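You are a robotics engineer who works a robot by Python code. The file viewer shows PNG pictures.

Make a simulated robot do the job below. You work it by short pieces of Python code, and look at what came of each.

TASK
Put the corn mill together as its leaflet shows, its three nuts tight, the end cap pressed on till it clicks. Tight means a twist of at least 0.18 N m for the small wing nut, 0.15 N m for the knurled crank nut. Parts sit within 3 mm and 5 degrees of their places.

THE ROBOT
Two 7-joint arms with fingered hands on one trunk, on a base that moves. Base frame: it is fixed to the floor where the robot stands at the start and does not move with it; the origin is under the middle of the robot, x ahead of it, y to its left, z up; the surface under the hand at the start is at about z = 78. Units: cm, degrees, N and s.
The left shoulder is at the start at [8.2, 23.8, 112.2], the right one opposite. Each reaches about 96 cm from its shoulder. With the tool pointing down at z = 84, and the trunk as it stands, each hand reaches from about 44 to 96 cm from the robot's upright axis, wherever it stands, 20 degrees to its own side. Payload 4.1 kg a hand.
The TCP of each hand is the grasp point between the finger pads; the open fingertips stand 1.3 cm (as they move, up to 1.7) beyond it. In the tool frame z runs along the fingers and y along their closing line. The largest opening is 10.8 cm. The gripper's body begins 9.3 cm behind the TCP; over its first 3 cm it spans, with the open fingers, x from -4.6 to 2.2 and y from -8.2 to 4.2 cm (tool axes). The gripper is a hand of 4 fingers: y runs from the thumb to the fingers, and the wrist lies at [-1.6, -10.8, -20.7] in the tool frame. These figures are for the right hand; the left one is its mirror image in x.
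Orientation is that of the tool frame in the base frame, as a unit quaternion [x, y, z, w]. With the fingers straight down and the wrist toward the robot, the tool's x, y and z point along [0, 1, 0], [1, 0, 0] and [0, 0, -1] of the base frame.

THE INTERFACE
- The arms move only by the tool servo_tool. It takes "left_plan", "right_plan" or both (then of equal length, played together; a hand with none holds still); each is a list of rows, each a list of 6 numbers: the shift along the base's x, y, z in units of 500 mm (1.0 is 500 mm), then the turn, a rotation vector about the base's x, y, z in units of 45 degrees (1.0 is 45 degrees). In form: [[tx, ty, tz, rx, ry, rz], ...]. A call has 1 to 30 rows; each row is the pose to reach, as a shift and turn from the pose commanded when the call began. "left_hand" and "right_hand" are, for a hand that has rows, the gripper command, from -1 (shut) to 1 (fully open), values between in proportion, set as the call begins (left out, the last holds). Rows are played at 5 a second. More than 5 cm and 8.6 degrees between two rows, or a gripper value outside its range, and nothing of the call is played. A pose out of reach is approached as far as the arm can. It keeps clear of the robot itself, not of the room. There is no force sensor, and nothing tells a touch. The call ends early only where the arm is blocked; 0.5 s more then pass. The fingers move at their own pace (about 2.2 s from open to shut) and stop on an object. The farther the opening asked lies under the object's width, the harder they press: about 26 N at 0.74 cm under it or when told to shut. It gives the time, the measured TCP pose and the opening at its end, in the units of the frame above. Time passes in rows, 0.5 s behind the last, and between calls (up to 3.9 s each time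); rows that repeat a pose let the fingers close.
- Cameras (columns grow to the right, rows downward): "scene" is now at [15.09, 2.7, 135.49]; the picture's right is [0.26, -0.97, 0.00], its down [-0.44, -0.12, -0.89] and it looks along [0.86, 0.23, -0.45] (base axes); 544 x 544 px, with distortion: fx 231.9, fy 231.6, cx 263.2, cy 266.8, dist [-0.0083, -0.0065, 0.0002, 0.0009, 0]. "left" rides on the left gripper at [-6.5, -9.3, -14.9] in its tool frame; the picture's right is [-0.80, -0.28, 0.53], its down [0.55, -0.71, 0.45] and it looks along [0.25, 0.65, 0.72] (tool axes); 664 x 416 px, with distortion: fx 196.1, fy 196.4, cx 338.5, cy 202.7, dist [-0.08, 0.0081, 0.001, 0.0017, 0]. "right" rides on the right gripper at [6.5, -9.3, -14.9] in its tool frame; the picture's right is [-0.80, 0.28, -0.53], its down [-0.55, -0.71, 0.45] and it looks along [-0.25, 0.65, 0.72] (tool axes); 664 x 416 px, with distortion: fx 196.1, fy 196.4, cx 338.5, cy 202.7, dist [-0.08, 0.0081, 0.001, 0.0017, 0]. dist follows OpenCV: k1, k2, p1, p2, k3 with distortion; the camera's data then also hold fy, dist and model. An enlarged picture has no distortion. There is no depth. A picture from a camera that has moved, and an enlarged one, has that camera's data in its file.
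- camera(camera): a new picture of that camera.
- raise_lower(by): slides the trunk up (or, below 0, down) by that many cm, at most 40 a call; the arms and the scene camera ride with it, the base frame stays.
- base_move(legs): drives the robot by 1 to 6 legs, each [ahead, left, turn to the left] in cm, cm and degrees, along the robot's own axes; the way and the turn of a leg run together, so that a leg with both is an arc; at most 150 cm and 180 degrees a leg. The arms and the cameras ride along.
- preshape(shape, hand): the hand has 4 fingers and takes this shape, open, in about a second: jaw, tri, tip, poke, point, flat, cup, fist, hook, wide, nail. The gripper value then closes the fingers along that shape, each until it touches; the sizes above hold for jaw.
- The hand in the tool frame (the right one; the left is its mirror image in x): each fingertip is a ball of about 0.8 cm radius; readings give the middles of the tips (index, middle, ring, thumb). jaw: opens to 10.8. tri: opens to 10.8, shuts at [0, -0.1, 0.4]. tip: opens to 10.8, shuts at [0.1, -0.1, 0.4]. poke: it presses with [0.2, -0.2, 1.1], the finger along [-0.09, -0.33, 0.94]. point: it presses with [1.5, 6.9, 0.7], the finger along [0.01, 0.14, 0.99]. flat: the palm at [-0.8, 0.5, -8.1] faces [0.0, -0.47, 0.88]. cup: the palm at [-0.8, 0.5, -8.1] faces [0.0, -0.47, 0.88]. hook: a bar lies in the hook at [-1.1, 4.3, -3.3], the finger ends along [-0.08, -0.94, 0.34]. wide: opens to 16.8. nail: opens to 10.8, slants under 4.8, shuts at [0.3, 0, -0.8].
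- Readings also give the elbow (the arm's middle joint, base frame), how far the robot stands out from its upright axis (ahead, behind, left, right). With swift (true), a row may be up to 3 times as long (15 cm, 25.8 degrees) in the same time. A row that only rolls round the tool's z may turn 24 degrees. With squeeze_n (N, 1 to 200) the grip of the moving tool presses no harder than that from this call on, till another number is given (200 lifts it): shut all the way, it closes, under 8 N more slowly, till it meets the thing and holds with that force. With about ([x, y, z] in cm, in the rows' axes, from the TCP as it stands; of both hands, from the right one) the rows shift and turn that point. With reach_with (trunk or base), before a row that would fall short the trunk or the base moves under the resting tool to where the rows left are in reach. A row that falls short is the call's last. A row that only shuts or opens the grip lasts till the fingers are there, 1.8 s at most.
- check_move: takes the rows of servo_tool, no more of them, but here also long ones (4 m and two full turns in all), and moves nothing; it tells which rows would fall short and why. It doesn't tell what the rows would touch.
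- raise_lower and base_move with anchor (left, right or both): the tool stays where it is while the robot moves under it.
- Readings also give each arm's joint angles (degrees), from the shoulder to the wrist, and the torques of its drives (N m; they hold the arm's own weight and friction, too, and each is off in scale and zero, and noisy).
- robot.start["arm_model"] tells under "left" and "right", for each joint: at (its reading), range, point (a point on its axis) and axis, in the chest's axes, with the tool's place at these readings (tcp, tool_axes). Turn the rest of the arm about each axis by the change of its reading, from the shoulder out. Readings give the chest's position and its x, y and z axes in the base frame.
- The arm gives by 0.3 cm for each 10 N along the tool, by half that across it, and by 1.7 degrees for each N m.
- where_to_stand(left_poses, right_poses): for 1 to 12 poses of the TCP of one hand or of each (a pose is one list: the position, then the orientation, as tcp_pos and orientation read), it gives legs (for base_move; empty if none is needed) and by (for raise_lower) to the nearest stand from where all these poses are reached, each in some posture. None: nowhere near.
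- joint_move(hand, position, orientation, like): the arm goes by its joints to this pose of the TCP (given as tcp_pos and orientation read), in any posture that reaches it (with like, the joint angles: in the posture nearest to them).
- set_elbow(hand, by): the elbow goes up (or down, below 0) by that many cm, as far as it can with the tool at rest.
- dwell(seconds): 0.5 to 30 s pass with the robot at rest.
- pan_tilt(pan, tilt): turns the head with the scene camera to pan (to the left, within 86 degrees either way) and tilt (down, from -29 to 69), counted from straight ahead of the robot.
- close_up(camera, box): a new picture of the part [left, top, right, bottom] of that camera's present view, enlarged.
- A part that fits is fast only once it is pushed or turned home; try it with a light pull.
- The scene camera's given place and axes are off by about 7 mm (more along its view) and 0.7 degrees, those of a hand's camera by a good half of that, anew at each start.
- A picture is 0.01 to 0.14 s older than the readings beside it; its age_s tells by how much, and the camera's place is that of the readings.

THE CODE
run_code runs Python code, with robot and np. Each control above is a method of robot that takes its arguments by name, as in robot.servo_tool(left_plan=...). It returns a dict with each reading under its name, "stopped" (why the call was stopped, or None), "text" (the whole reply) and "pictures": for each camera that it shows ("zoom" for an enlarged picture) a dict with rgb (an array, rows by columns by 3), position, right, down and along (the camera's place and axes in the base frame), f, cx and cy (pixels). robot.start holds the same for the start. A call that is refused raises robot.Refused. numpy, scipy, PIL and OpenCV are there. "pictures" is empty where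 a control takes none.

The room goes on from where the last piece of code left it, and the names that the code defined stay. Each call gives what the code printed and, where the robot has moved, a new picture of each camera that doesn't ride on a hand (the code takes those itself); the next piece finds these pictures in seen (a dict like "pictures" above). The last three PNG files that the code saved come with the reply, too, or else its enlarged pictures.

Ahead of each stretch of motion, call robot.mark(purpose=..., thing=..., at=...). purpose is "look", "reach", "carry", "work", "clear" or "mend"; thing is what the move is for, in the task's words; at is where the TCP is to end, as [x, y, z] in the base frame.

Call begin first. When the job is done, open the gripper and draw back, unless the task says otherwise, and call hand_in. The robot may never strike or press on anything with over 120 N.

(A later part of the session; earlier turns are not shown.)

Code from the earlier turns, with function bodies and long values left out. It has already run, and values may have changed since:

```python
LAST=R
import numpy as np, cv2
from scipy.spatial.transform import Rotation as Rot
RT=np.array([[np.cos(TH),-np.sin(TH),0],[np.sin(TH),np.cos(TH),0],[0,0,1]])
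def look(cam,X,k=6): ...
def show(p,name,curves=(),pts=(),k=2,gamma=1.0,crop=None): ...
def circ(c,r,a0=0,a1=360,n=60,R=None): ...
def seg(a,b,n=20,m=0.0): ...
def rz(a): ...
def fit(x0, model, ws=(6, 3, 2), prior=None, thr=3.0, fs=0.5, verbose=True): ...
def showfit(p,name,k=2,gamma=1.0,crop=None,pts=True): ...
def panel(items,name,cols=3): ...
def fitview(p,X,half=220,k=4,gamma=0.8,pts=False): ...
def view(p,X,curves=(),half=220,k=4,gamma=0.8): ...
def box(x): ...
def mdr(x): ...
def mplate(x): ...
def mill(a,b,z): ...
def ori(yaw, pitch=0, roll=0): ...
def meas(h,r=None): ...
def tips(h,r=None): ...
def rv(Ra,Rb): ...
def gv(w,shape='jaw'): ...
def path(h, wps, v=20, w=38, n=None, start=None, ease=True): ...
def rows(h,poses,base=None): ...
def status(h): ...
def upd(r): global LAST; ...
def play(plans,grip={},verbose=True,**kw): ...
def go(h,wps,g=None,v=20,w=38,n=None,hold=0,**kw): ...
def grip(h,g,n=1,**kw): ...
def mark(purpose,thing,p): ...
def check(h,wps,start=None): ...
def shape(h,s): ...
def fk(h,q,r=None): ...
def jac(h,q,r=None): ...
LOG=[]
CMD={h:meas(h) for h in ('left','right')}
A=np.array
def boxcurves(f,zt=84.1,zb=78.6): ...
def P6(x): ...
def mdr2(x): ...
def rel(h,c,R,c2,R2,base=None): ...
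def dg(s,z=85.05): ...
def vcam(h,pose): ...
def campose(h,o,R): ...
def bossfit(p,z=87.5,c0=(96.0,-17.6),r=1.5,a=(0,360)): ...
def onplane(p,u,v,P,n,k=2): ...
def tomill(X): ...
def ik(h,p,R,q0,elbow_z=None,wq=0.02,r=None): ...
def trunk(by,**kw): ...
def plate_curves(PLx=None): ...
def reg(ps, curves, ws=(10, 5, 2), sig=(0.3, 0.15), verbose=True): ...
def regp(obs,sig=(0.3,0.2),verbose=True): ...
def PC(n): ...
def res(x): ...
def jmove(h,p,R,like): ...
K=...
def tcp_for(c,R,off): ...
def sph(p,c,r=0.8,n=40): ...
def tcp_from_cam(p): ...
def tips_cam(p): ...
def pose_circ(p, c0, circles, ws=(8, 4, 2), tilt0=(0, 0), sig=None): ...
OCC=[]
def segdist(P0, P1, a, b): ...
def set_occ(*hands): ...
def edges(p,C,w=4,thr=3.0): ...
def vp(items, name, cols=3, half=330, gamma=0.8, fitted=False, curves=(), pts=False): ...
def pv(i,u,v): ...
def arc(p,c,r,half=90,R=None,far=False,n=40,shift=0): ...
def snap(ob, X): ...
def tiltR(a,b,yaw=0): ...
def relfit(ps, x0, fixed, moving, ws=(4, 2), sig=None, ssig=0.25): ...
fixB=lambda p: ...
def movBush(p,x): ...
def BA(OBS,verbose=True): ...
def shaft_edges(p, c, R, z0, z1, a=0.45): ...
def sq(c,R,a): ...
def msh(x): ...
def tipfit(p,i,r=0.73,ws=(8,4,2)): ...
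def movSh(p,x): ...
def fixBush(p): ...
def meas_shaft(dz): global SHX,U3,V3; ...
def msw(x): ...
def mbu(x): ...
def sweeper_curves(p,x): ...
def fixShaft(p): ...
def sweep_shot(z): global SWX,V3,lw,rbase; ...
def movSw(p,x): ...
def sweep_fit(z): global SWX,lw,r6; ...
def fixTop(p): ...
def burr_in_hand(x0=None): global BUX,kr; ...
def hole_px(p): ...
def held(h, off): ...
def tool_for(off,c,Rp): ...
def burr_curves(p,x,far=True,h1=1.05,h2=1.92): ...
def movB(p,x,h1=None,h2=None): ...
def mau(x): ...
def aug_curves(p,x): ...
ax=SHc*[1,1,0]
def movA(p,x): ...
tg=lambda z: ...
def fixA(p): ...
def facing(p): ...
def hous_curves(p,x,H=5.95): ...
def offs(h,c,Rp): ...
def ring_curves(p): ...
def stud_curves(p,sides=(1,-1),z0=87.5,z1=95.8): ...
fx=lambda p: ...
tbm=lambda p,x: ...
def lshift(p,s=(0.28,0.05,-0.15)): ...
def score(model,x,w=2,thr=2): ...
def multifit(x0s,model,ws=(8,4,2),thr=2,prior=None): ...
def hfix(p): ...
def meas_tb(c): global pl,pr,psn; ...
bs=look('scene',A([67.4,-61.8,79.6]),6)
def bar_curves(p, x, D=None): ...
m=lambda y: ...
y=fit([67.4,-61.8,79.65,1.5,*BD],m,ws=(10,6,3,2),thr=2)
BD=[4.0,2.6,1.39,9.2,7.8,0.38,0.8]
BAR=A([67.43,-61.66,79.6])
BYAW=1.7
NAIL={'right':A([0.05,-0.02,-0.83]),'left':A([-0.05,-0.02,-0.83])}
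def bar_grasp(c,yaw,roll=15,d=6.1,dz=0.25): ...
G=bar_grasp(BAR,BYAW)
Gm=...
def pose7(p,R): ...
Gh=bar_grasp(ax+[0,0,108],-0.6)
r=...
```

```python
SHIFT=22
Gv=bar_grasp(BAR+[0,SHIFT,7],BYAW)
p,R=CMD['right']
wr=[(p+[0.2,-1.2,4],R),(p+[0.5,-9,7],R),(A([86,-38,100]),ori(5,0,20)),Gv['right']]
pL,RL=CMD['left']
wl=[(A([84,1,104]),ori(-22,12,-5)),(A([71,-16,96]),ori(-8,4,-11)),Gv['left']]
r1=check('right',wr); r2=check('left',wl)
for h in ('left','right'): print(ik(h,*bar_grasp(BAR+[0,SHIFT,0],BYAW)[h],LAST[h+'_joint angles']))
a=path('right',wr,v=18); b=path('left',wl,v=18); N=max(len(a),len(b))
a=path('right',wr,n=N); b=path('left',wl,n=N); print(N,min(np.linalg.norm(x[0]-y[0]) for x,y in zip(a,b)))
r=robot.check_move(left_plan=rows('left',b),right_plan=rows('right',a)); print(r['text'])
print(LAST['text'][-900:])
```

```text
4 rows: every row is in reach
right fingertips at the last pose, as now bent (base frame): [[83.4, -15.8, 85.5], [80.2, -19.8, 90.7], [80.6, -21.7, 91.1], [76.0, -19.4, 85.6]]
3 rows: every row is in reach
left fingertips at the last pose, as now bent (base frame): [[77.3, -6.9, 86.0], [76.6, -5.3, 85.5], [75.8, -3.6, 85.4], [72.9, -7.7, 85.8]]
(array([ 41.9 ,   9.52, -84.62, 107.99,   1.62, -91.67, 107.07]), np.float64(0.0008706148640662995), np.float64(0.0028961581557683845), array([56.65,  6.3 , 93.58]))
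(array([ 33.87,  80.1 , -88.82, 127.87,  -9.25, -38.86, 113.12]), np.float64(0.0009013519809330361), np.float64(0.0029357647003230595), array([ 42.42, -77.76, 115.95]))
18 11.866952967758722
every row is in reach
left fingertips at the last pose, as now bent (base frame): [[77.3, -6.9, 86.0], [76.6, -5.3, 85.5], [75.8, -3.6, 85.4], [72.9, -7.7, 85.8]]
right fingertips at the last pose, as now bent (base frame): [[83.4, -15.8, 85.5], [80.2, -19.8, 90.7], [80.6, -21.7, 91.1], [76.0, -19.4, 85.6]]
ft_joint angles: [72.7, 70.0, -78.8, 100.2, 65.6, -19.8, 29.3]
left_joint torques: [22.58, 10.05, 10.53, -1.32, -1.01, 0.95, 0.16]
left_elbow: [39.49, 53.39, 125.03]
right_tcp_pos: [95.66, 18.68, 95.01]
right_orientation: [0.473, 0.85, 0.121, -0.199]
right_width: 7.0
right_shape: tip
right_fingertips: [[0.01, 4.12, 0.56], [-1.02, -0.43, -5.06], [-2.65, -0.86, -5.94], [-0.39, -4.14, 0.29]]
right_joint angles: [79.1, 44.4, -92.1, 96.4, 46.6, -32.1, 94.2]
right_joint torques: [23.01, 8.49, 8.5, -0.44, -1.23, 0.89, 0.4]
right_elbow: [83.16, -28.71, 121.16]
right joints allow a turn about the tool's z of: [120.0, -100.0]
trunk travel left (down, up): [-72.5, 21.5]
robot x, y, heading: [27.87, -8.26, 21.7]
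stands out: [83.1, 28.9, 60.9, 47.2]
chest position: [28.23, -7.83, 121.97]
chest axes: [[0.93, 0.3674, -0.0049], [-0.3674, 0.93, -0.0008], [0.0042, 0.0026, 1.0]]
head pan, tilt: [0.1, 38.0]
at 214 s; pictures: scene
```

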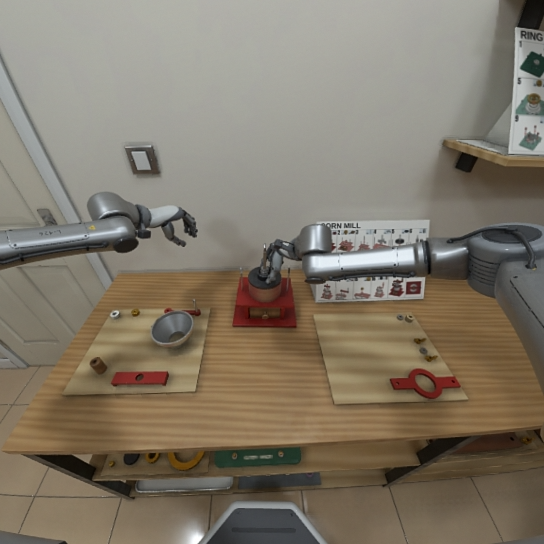

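```python
mark('reach','clamp bar',bar_grasp(BAR+[0,0,7],BYAW)['right'][0])
ok=play({'right':a,'left':b})
def base(legs,**kw):
    b0=LAST['robot x, y, heading']
    r=robot.base_move(legs=legs,**kw); upd(r); b1=r['robot x, y, heading']; print(b0,b1,r['stopped'])
    D=rz(b1[2]-b0[2]); o0=RT.T@A([*b0[:2],0]); o1=RT.T@A([*b1[:2],0])
    for h in CMD:
        if kw.get('anchor') not in (h,'both'): CMD[h]=(o1+D@(CMD[h][0]-o0),D@CMD[h][1])
        status(h)
if ok:
    shape('right','nail'); shape('left','nail')
    base([[0,-SHIFT,0]])
    print(LAST['left_elbow'],LAST['right_elbow'])
    pr=look('right',BAR,1.8); pl=look('left',BAR,1.8); psn=look('scene',BAR,5)
    for n,p_ in (('a',pr),('b',pl),('c',psn)): show(p_,n+'.png',bar_curves(p_,[*BAR,0,0,BYAW]),k=2)
```

```text
right t218.9 tcp [ 67.62 -45.61  86.1 ] err [-0.01 -0.01  0.06] rot err [ 0.41 -0.16 -0.09] w 7.0 q [45.4, 88.3, -95.0, 137.6, -2.9, -40.1, 112.7] stopped None
left t218.9 tcp [ 67.12 -33.95  86.01] err [-0.15 -0.23 -0.03] rot err [-0.    0.03  0.05] w 2.72 q [41.7, 6.4, -76.6, 115.3, 2.9, -102.3, 99.7] stopped None
right nail 10.46 [[0.0, 6.13, 0.36], [-1.02, -0.43, -5.06], [-2.65, -0.86, -5.94], [-0.73, -5.99, 0.22]]
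left nail 10.42 [[-0.15, 6.11, 0.28], [1.0, -0.35, -4.72], [2.81, -0.8, -5.62], [0.68, -6.06, 0.12]]
[27.87, -8.26, 21.7] [35.69, -28.43, 21.6] None
left t222.6 tcp [ 67.06 -55.87  86.14] err [-0.03 -0.43  0.1 ] rot err [-0.01  0.01 -0.  ] w 10.37 q [41.6, 6.5, -76.6, 115.5, 2.9, -102.3, 99.6] stopped None
right t222.6 tcp [ 67.57 -67.49  86.09] err [ 0.15 -0.19  0.05] rot err [ 0.17 -0.04 -0.01] w 10.44 q [45.6, 88.0, -95.2, 137.7, -2.6, -40.7, 112.4] stopped None
[59.1, 4.23, 93.63] [76.21, -78.18, 122.5]
at 223 s; pictures: scene, a.png, b.png, c.png
```

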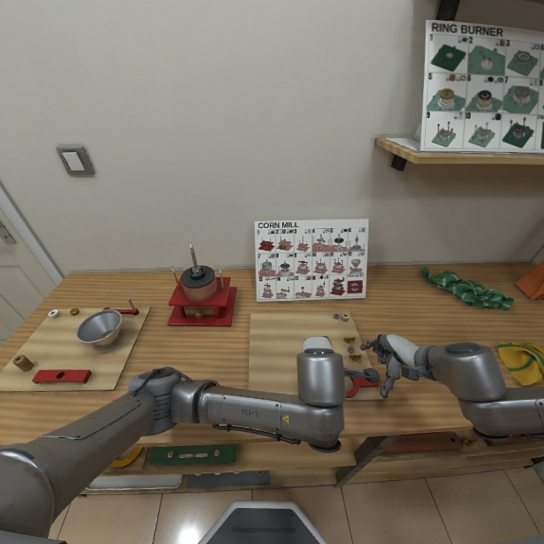

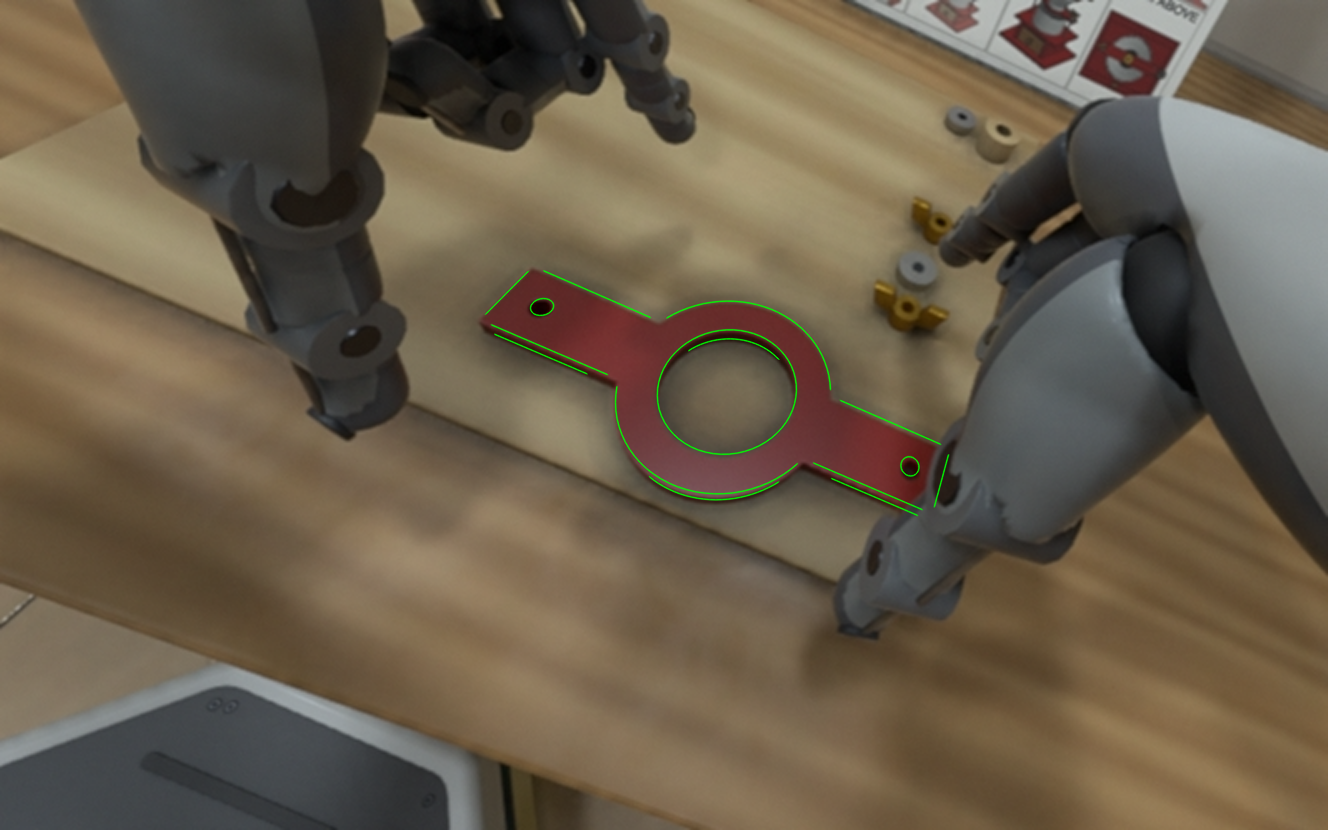

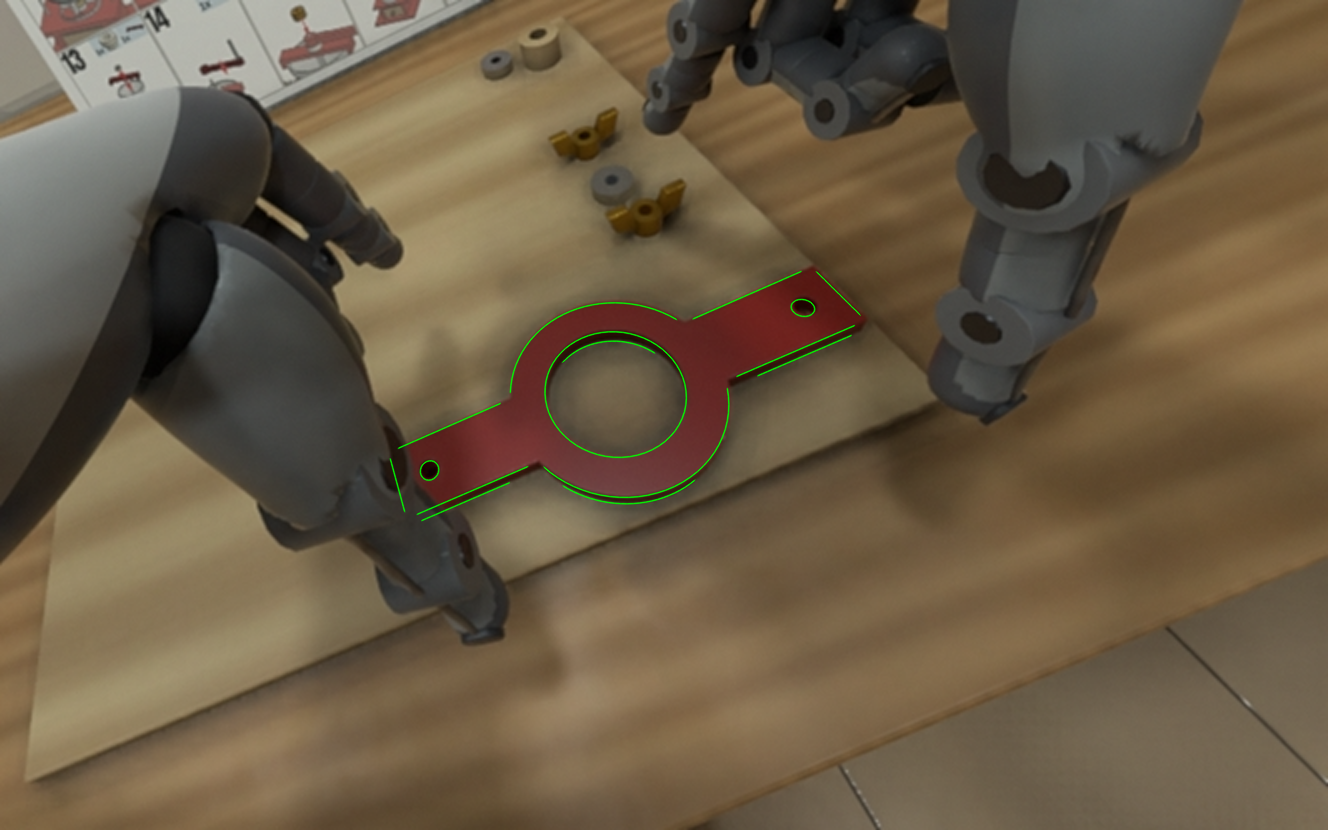

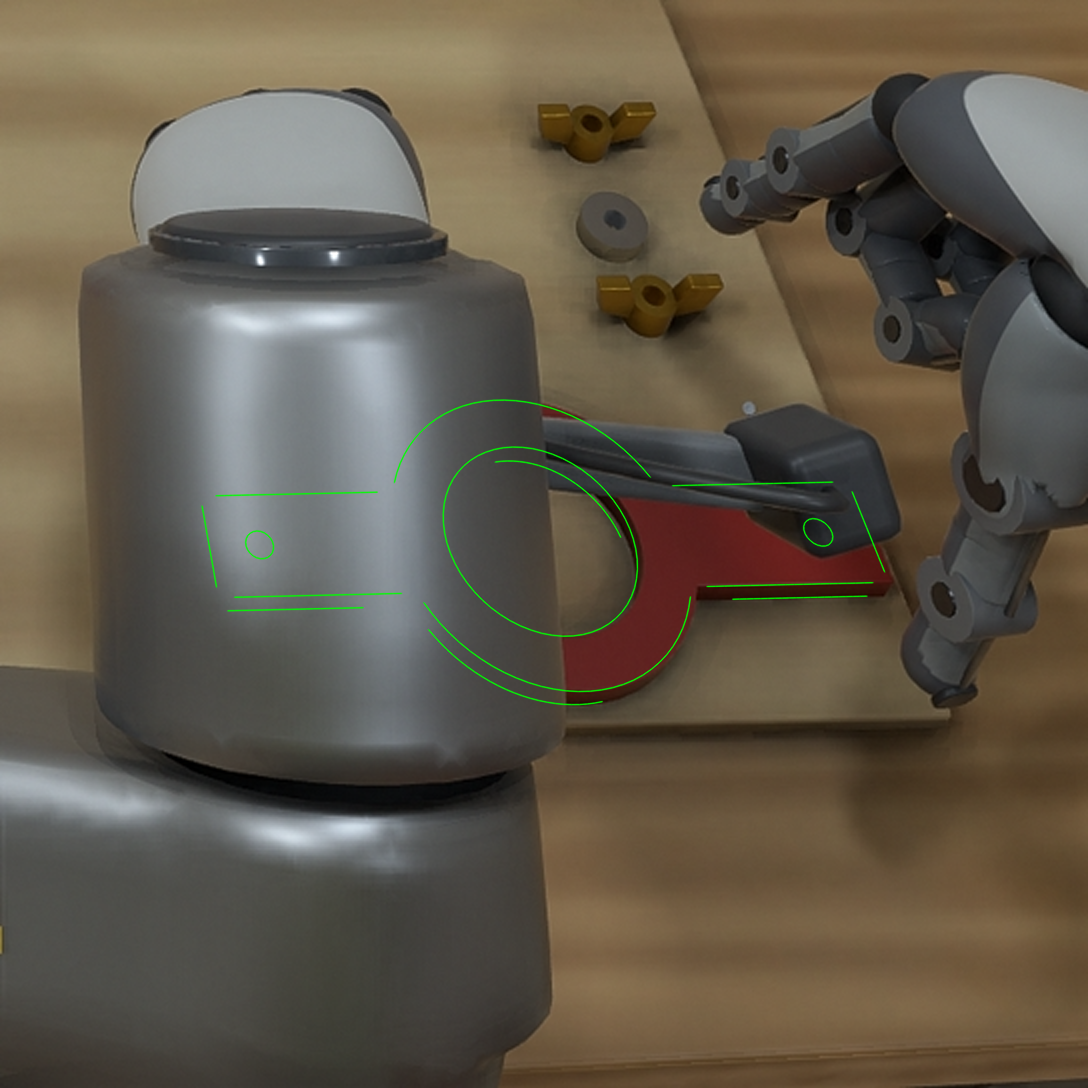

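```python
set_occ('right','left')
m=lambda y:[(p,c) for p in (pr,pl) for c in bar_curves(p,[*y[:3],0,0,y[3]],y[4:])]
y=fit([*BAR,BYAW,*BD],m,ws=(4,2),thr=2)
yr=fit([*BAR,BYAW],lambda y:[(pr,c) for c in bar_curves(pr,[*y[:3],0,0,y[3]])],ws=(4,2),thr=2)
yl=fit([*BAR,BYAW],lambda y:[(pl,c) for c in bar_curves(pl,[*y[:3],0,0,y[3]])],ws=(4,2),thr=2)
BAR=A([y[0],y[1],79.58]); BYAW=y[3]
for h in CMD: CMD[h]=(meas(h)[0],CMD[h][1])
def go2(targets,g=None,v=15,w=30,n=None,**kw):
    N=n or max(len(path(h,t,v,w)) for h,t in targets.items())
    return play({h:path(h,t,v,w,n=N) for h,t in targets.items()},g or {},**kw)
G=bar_grasp(BAR+[0,0,1.3],BYAW)
mark('reach','clamp bar',bar_grasp(BAR,BYAW)['right'][0])
go2({h:[G[h]] for h in G},{'left':gv(3.9),'right':gv(3.9)},n=6)
print(LAST['left_elbow'])
pr=look('right',BAR+[0,0,1],1.8); pl=look('left',BAR+[0,0,1],1.8)
set_occ('right','left')
for h,p_ in (('right',pr),('left',pl)):
    yy=fit([*BAR,BYAW],lambda y:[(p_,c) for c in bar_curves(p_,[*y[:3],0,0,y[3]])],ws=(4,2),thr=2)
    print(h,(tips_cam(p_)[[0,3]]-yy[:3])@rz(yy[3]),tips(h)[[0,3]])
z1=look('right',G['left'][0]+[0,0,0.5],5); z2=look('left',G['right'][0]+[0,0,0.5],5)
show(z1,'a.png',pts=z1.proj(tips('left')),k=2,gamma=0.7); show(z2,'b.png',pts=z2.proj(tips('right')),k=2,gamma=0.7)
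```

```text
fit [ 67.33 -61.7   79.75   2.06   3.95   2.58   1.4    9.15   7.79   0.35   0.75] n 700 med px 0.57
fit [ 67.27 -61.71  79.68   1.49] n 348 med px 0.15
fit [ 67.41 -61.7   79.69   1.64] n 347 med px 0.13
right t224.2 tcp [ 67.52 -68.    80.37] err [-0.05 -0.37  0.05] rot err [ 0.11 -0.01  0.04] w 4.41 q [38.4, 82.2, -93.2, 129.6, -10.0, -38.4, 115.3] stopped None
left t224.2 tcp [ 67.13 -55.93  80.3 ] err [-0.02 -0.15 -0.02] rot err [0.23 0.12 0.03] w 4.42 q [38.4, 7.7, -80.5, 109.1, -0.8, -94.6, 101.8] stopped None
[56.95, 4.77, 92.02]
fit [ 67.37 -61.87  79.71   1.52] n 308 med px 0.20
right [[ 2.92 -6.23  1.33]
 [-3.09 -6.59  1.48]] [[ 70.28 -68.02  81.1 ]
 [ 64.29 -68.54  81.24]]
fit [ 67.39 -61.85  79.67   1.58] n 285 med px 0.16
left [[ 2.84  5.8   1.35]
 [-3.2   6.05  1.39]] [[ 69.95 -55.72  81.06]
 [ 63.9  -55.65  81.12]]
at 224 s; pictures: scene, a.png, b.png
```

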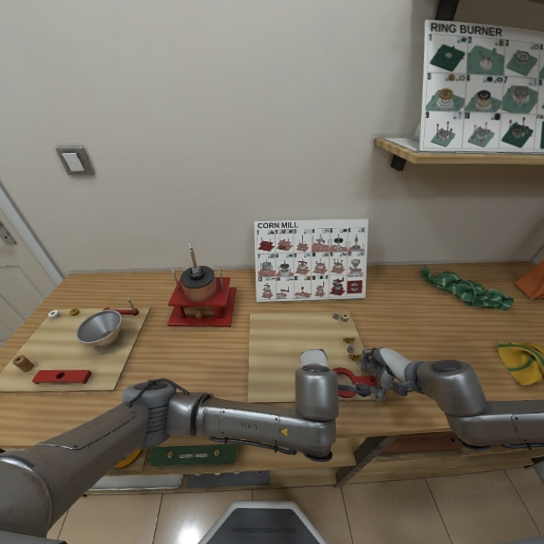

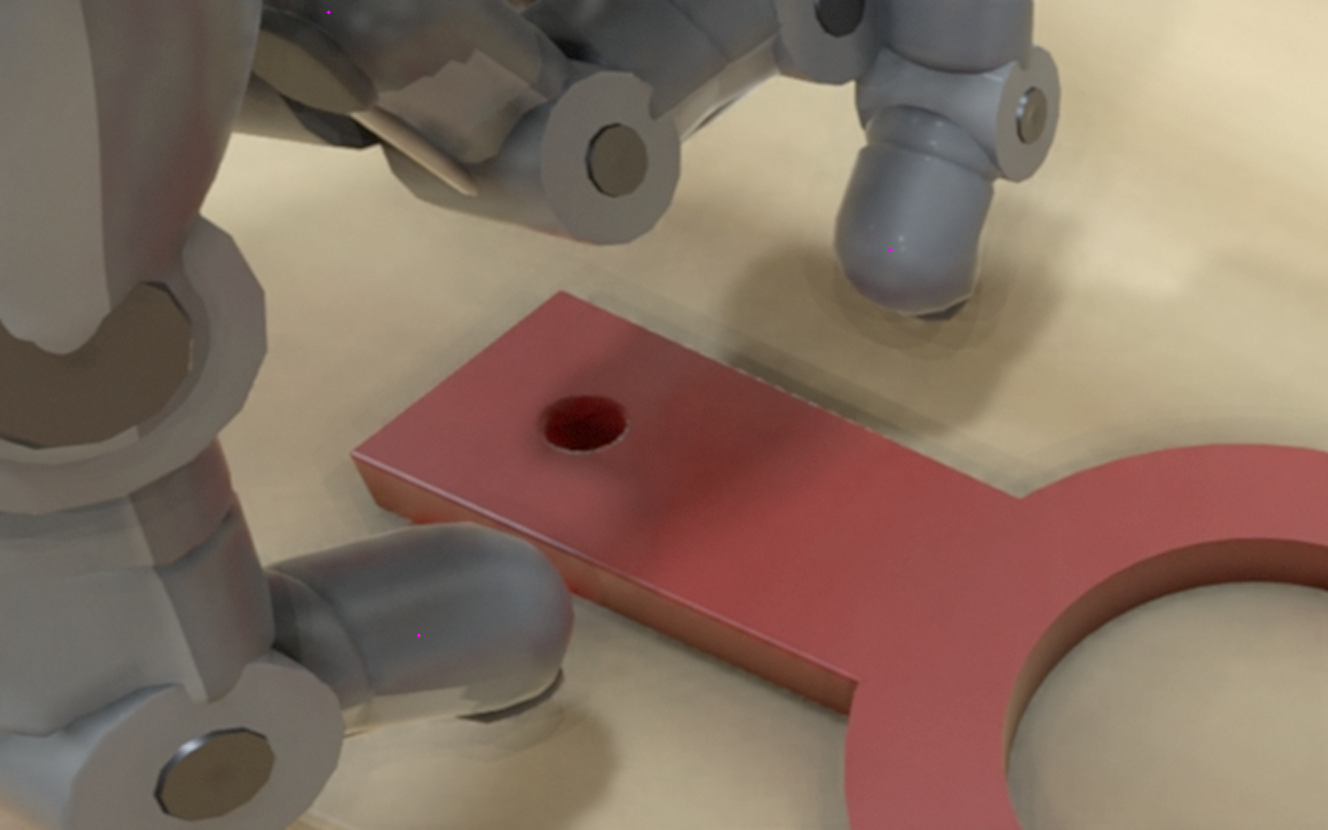

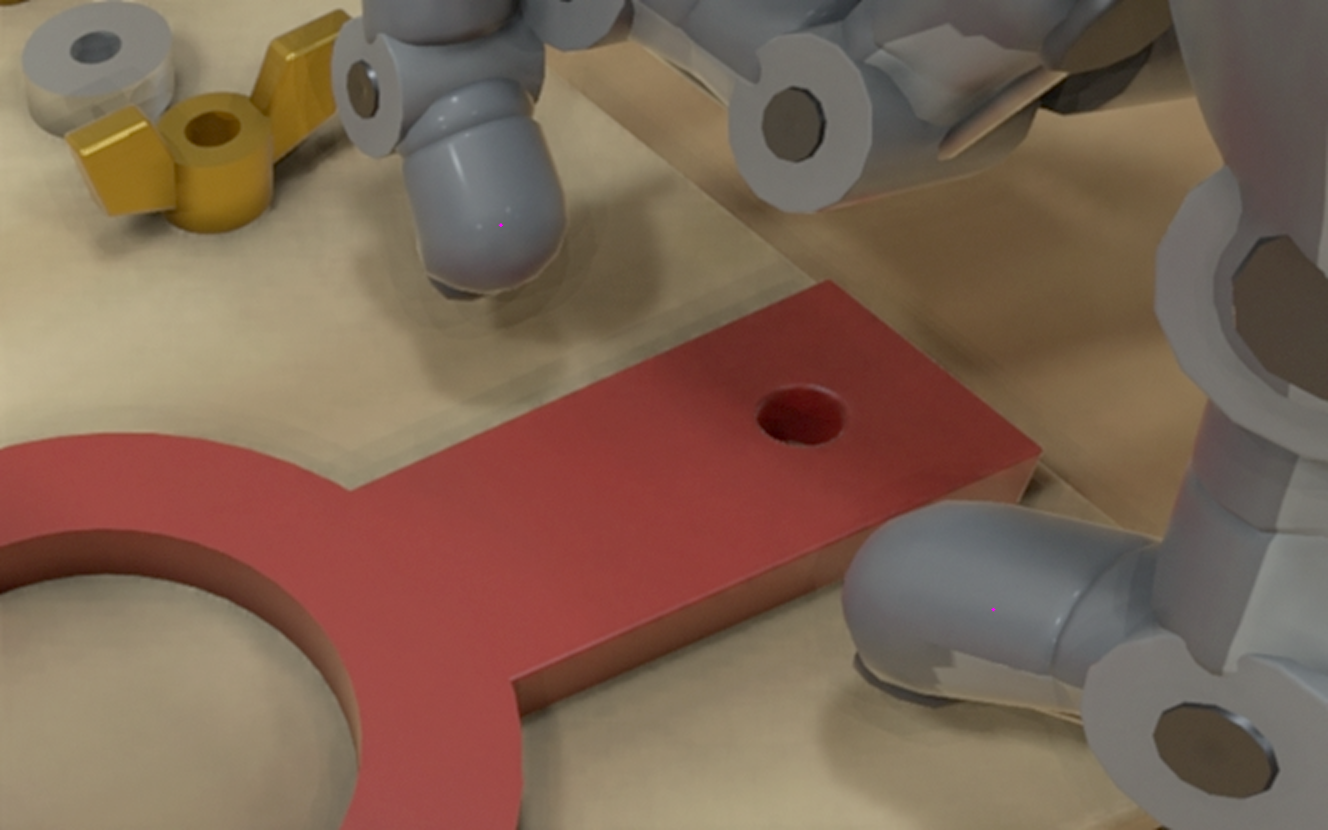

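```python
pR,RR=CMD['right']; pL,RL=CMD['left']
go2({'right':[(pR+[0.08,0.25,-1.2],RR)],'left':[(pL+[0.18,0.2,-1.15],RL)]},n=3)
pr=look('right',BAR+[0,0,1],1.8); pl=look('left',BAR+[0,0,1],1.8)
set_occ('right','left')
for h,p_ in (('right',pr),('left',pl)):
    yy=fit([*BAR,BYAW],lambda y:[(p_,c) for c in bar_curves(p_,[*y[:3],0,0,y[3]])],ws=(4,2),thr=2)
    print(h,(tips_cam(p_)[[0,3]]-yy[:3])@rz(yy[3]),LAST[h+'_fingertips'])
z1=look('right',G['left'][0]+[0,0,-0.5],5); z2=look('left',G['right'][0]+[0,0,-0.5],5)
show(z1,'a.png',pts=z1.proj(tips('left')),k=2,gamma=0.7); show(z2,'b.png',pts=z2.proj(tips('right')),k=2,gamma=0.7)
```

```text
right t225.1 tcp [ 67.57 -67.68  78.98] err [-0.08 -0.29 -0.14] rot err [ 0.11 -0.01  0.04] w 3.94 q [37.1, 80.5, -92.7, 128.0, -11.0, -38.6, 115.7] stopped None
left t225.1 tcp [ 67.41 -55.85  79.12] err [ 0.09 -0.27 -0.05] rot err [0.23 0.12 0.03] w 3.81 q [37.7, 8.1, -80.9, 107.8, -1.4, -92.7, 101.9] stopped None
fit [ 67.33 -61.83  79.61   1.56] n 269 med px 0.20
right [[ 2.89 -5.9   0.15]
 [-2.53 -6.17  0.25]] [[0.15, 2.67, -0.78], [-1.02, -0.43, -5.06], [-2.68, -0.8, -5.86], [-0.03, -2.75, -0.92]]
fit [ 67.39 -61.88  79.69   1.56] n 272 med px 0.19
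left [[ 2.9   5.93  0.13]
 [-2.64  6.09  0.22]] [[-0.1, 2.68, -0.71], [0.98, -0.47, -4.99], [2.73, -0.81, -5.92], [0.07, -2.86, -0.85]]
at 225 s; pictures: scene, a.png, b.png
```

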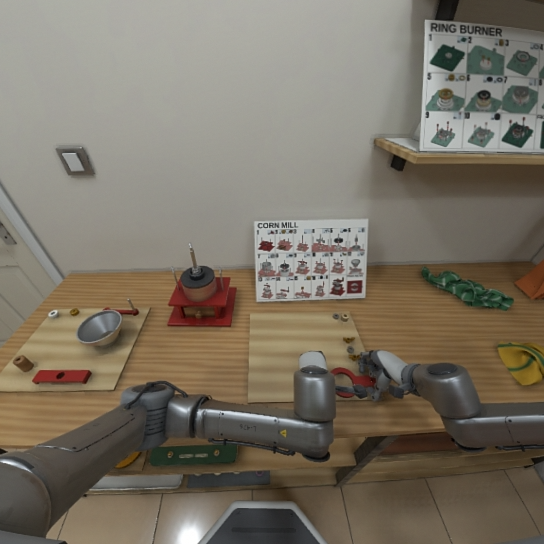

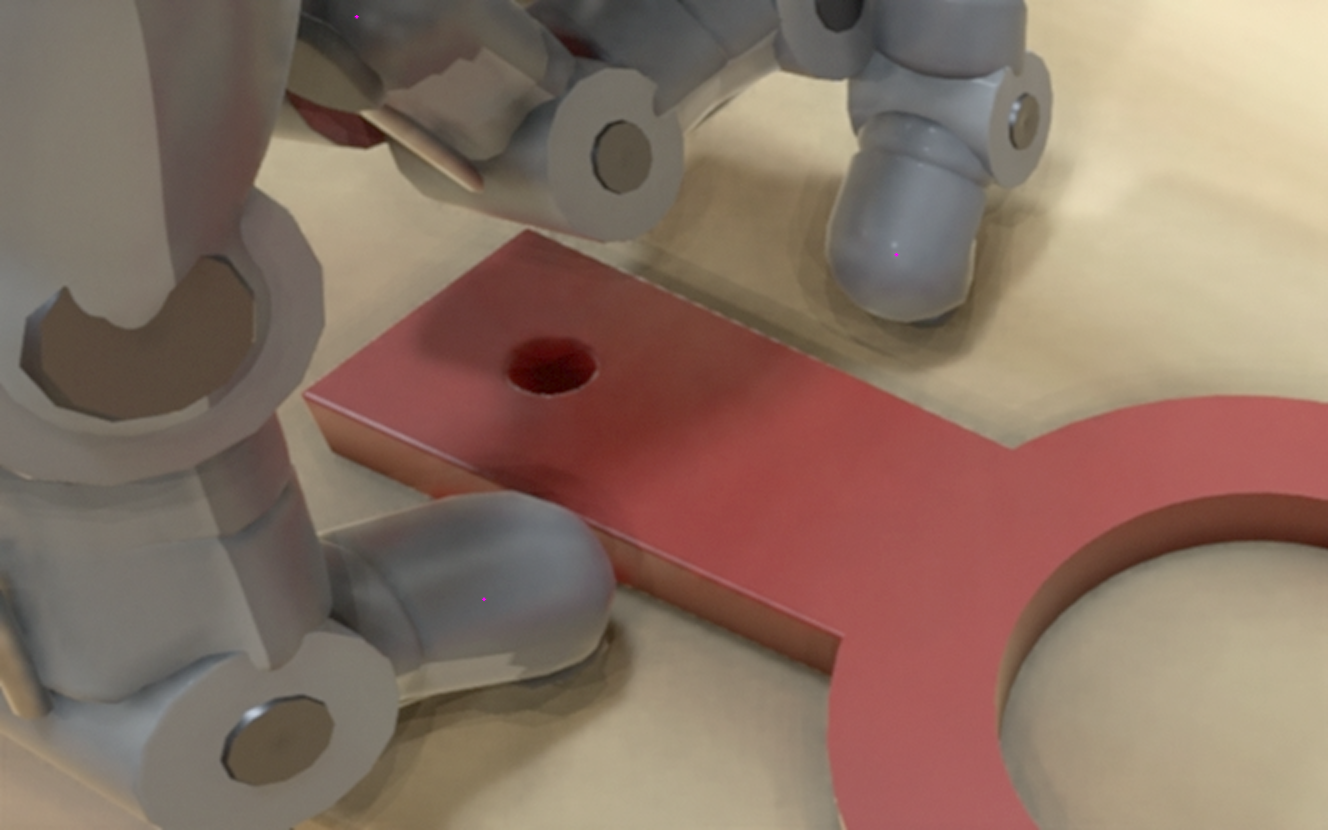

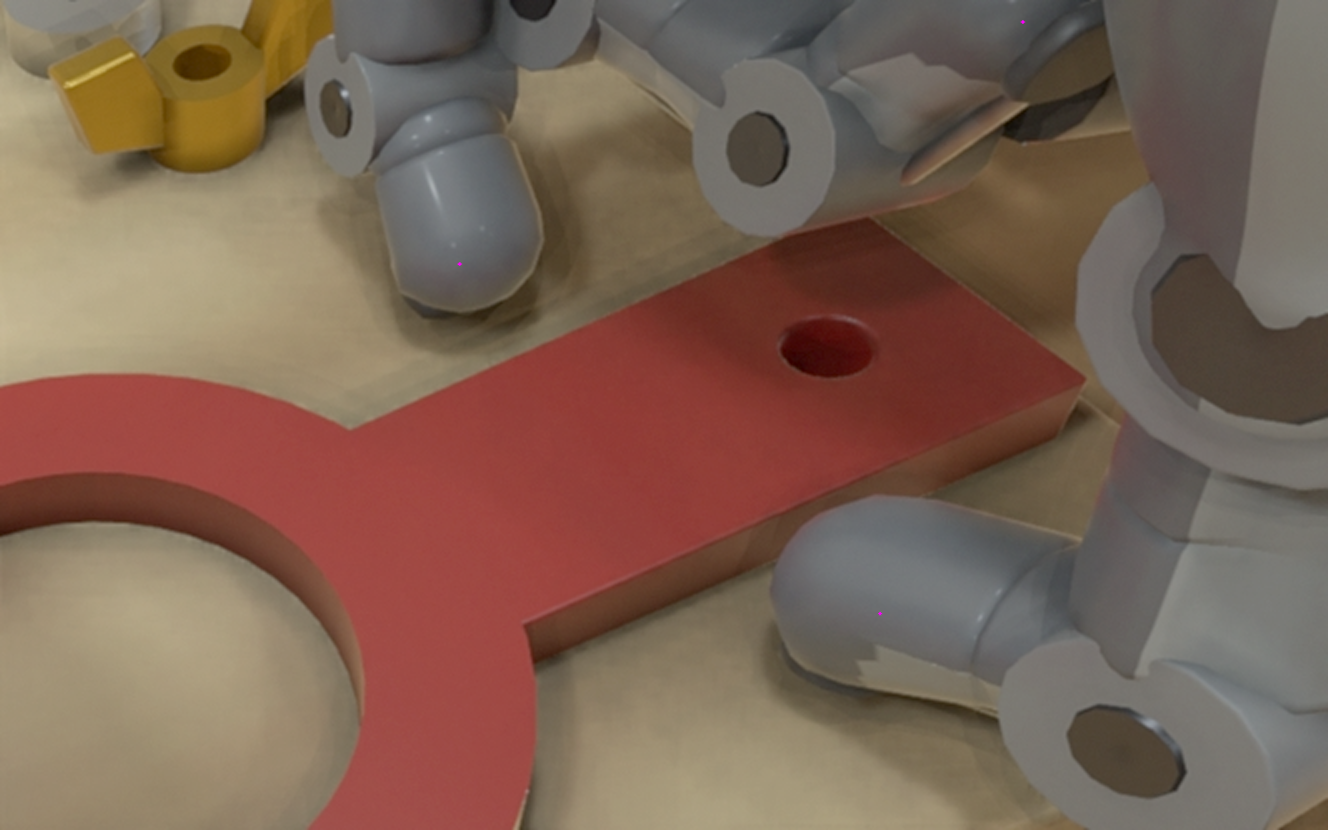

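```python
pR,RR=CMD['right']; pL,RL=CMD['left']
play({'right':[(pR+[-0.1,0,0.05],RR)]*4,'left':[(pL+[-0.1,0,0.03],RL)]*4},{'left':-1,'right':-1},squeeze_n=10)
for h in CMD: print(LAST[h+'_fingertips'])
mark('carry','clamp bar',CMD['right'][0]+[0,0,4])
play({h:[(CMD[h][0]+[0,0,z],CMD[h][1]) for z in (0.4,1.1,1.9,2.7,3.5,4.0)] for h in CMD})
c=BAR+[0,-0.15,4.1]
pr=look('right',c+[0,0,0],1.8); pl=look('left',c+[0,0,0],1.8)
set_occ('right','left')
for h,p_ in (('right',pr),('left',pl)):
    yy=fit([*c,0,0,1.56],lambda y:[(p_,c) for c in bar_curves(p_,y)],ws=(8,4,2),thr=2)
    print(h,(tips_cam(p_)[[0,3]]-yy[:3])@tiltR(*yy[3:]),LAST[h+'_fingertips'])
z1=look('right',CMD['left'][0]+[0,0,0.5],5); z2=look('left',CMD['right'][0]+[0,0,0.5],5)
show(z1,'a.png',k=2,gamma=0.7); show(z2,'b.png',k=2,gamma=0.7); showfit(pl,'c.png',pts=False)
```

```text
right t226.4 tcp [ 67.56 -67.68  79.03] err [ 0.01 -0.3  -0.14] rot err [ 0.11 -0.01  0.04] w 2.36 q [37.2, 80.6, -92.7, 128.1, -11.0, -38.6, 115.7] stopped None
left t226.4 tcp [ 67.25 -55.8   79.13] err [ 0.03 -0.23 -0.07] rot err [ 0.22 -0.03  0.12] w 2.32 q [37.6, 8.1, -81.0, 108.0, -1.6, -92.9, 102.0] stopped None
[[-0.24, 1.7, -0.75], [1.0, -0.33, -5.43], [2.71, -0.81, -6.29], [0.03, -2.07, -0.9]]
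[[0.17, 1.93, -0.78], [-0.95, -0.38, -5.42], [-2.67, -0.74, -6.21], [-0.04, -1.96, -0.95]]
left t228.1 tcp [ 67.28 -55.78  83.12] err [ 0.06 -0.21 -0.08] rot err [0.05 0.01 0.21] w 1.93 q [39.7, 7.4, -78.4, 112.7, 0.8, -98.8, 100.5] stopped None
right t228.1 tcp [ 67.47 -67.65  83.09] err [-0.08 -0.26 -0.08] rot err [ 0.04  0.09 -0.04] w 2.21 q [42.5, 85.0, -94.9, 134.0, -6.5, -39.8, 114.1] stopped None
fit [ 67.57 -61.89  83.32  -0.04   3.91   2.04] n 225 med px 0.17
right [[ 1.78 -5.87  0.55]
 [-2.03 -6.03  0.47]] [[0.19, 1.93, -0.67], [-0.93, -0.29, -6.28], [-2.76, -0.39, -7.21], [0.08, -1.88, -0.87]]
fit [ 67.7  -61.8   83.44  -0.21   3.8    1.91] n 226 med px 0.20
left [[ 1.54  5.91  0.55]
 [-2.17  6.13  0.55]] [[-0.18, 1.68, -0.68], [0.95, -0.28, -6.34], [2.71, -0.46, -7.11], [-0.02, -2.02, -0.98]]
at 228 s; pictures: scene, a.png, b.png, c.png
```

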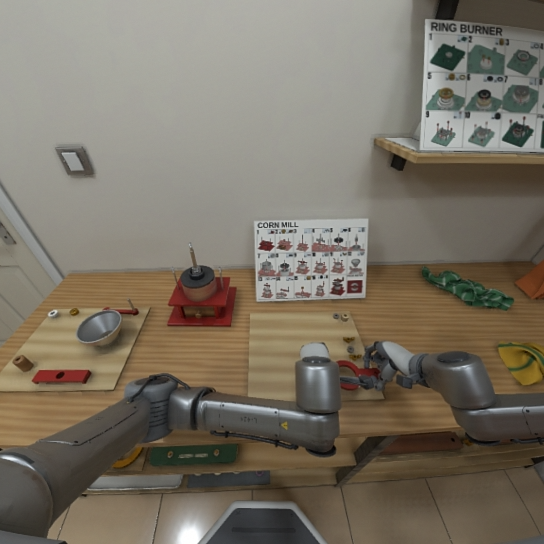

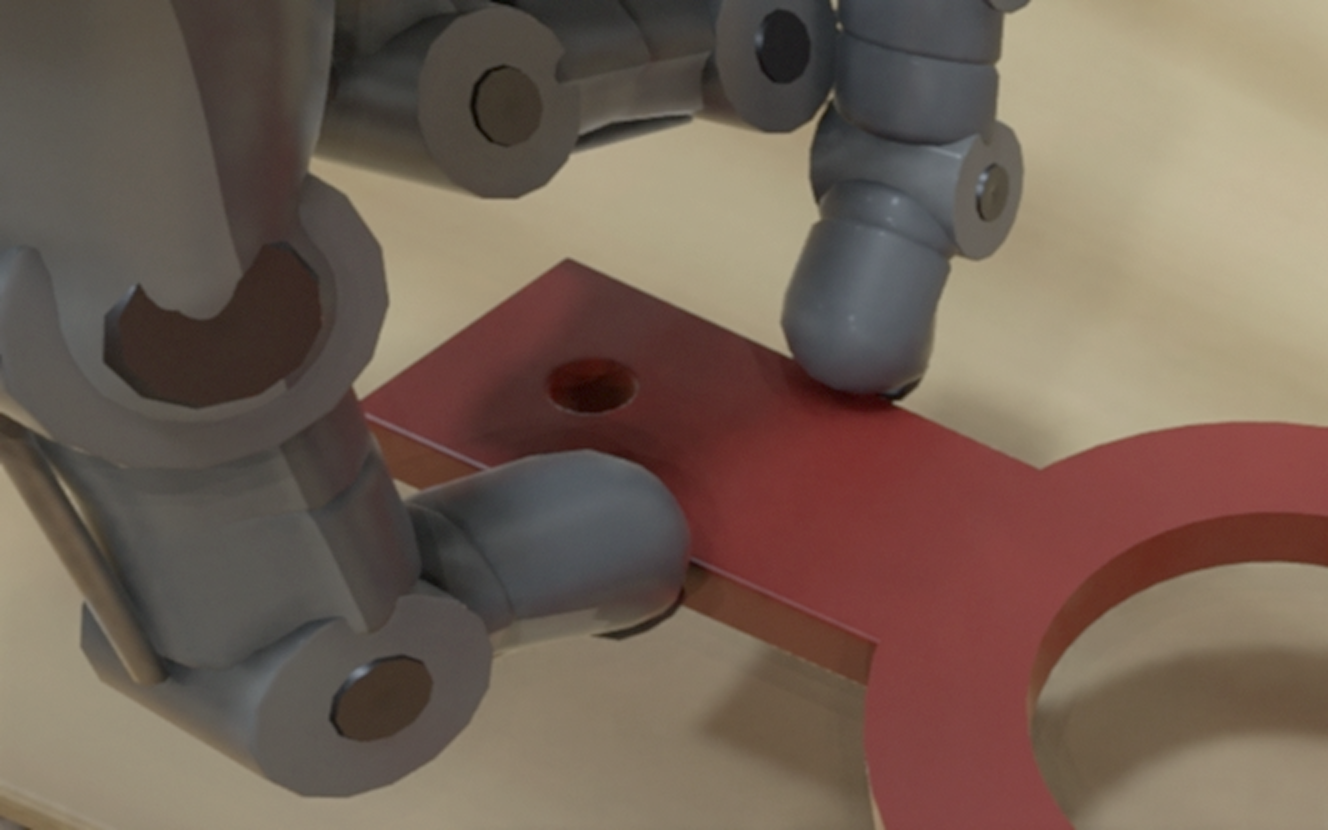

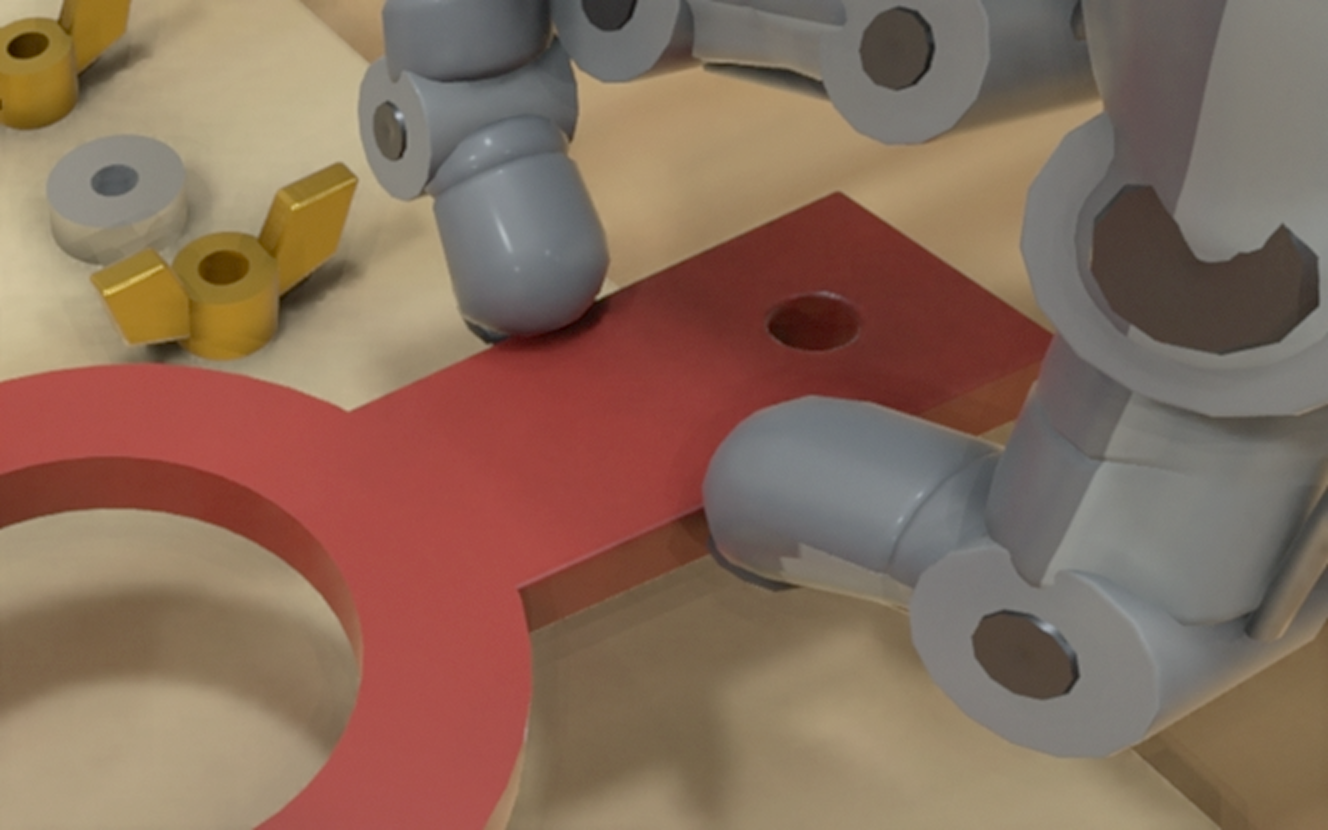

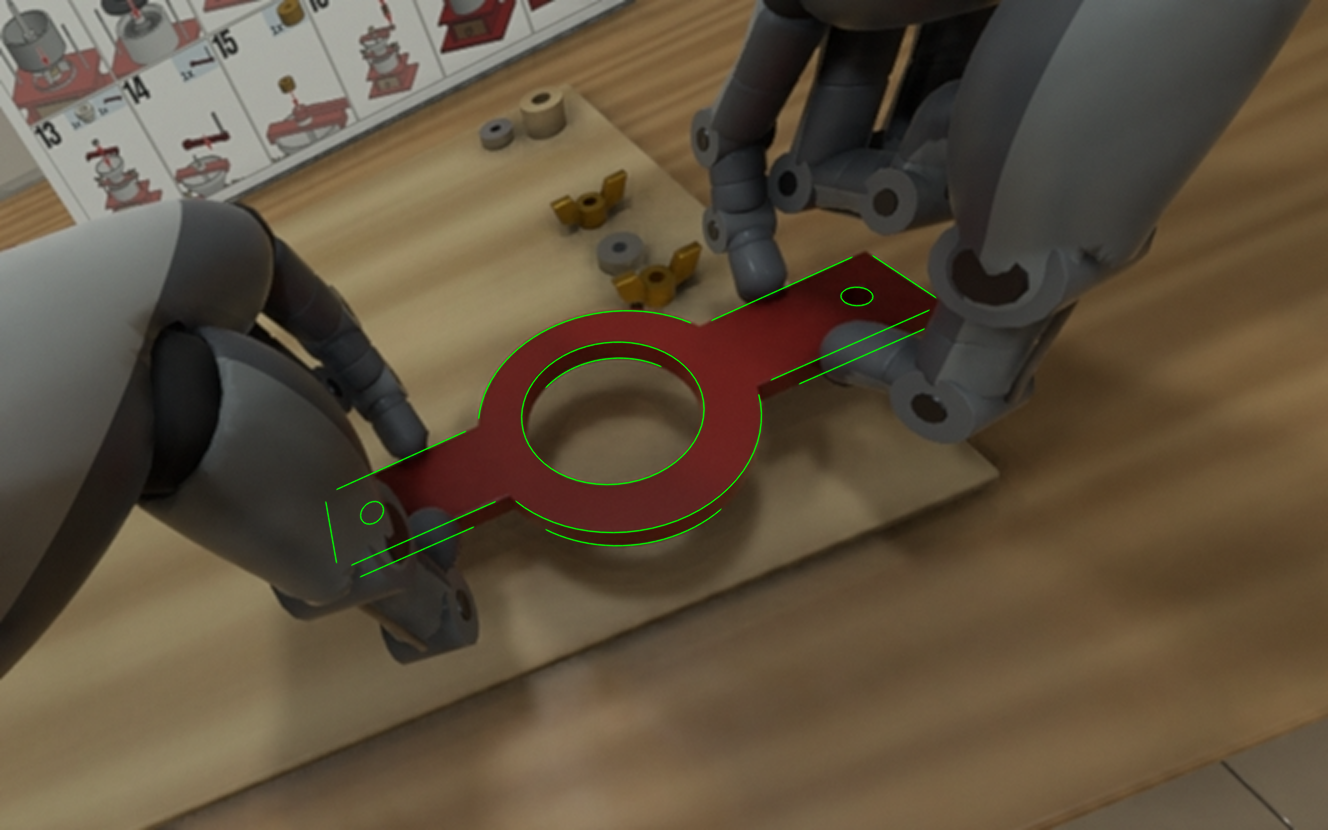

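```python
mark('carry','clamp bar',CMD['right'][0]+[0,SHIFT,0])
base([[0,SHIFT,0]])
def meas_bar(c,Rp=(0,0,0),k=1.8,ws=(10,5,2)):
    global pr,pl
    pr=look('right',c,k); pl=look('left',c,k); set_occ('right','left'); out={}
    for h,p_ in (('right',pr),('left',pl)):
        yy=multifit([[*(c+d),*Rp] for d in (A([0,0,0]),A([0,0.3,0]),A([0,-0.3,0]),A([0.3,0,0]),A([-0.3,0,0]))],lambda y:[(p_,c) for c in bar_curves(p_,y)],ws=ws); out[h]=yy
        print(h,(tips_cam(p_)[[0,3]]-yy[:3])@tiltR(*yy[3:]),LAST[h+'_fingertips'])
    return out
c=(meas('left')[0]+meas('right')[0])/2+[0.25,-0.1,0.28]
mb=meas_bar(c,(0,3.9,2))
showfit(pl,'c.png',pts=False)
```

```text
[35.69, -28.42, 21.6] [28.0, -8.13, 21.1] None
left t230.4 tcp [ 67.3  -33.78  83.18] err [-0.1   0.49 -0.02] rot err [0.05 0.01 0.71] w 1.89 q [39.7, 7.3, -78.4, 112.7, 0.8, -98.8, 100.5] stopped None
right t230.4 tcp [ 67.59 -45.62  83.06] err [-0.03  0.46 -0.11] rot err [0.2  0.05 0.55] w 2.09 q [42.4, 85.1, -94.9, 133.9, -6.6, -39.7, 114.1] stopped None
Traceback (most recent call last):
  File "code135", line 11, in <module>
    mb=meas_bar(c,(0,3.9,2))
  File "code135", line 7, in meas_bar
    yy=multifit([[*(c+d),*Rp] for d in (A([0,0,0]),A([0,0.3,0]),A([0,-0.3,0]),A([0.3,0,0]),A([-0.3,0,0]))],lambda y:[(p_,c) for c in bar_curves(p_,y)],ws=ws); out[h]=yy
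  File "code121", line 12, in multifit
    x=fit(x0,model,ws=ws,thr=thr,verbose=False,prior=prior); s=score(model,x)
ValueError: operands could not be broadcast together with shapes (24,2) (20,2)
at 230 s; pictures: scene, 772_zoom.png, 774_zoom.png
```

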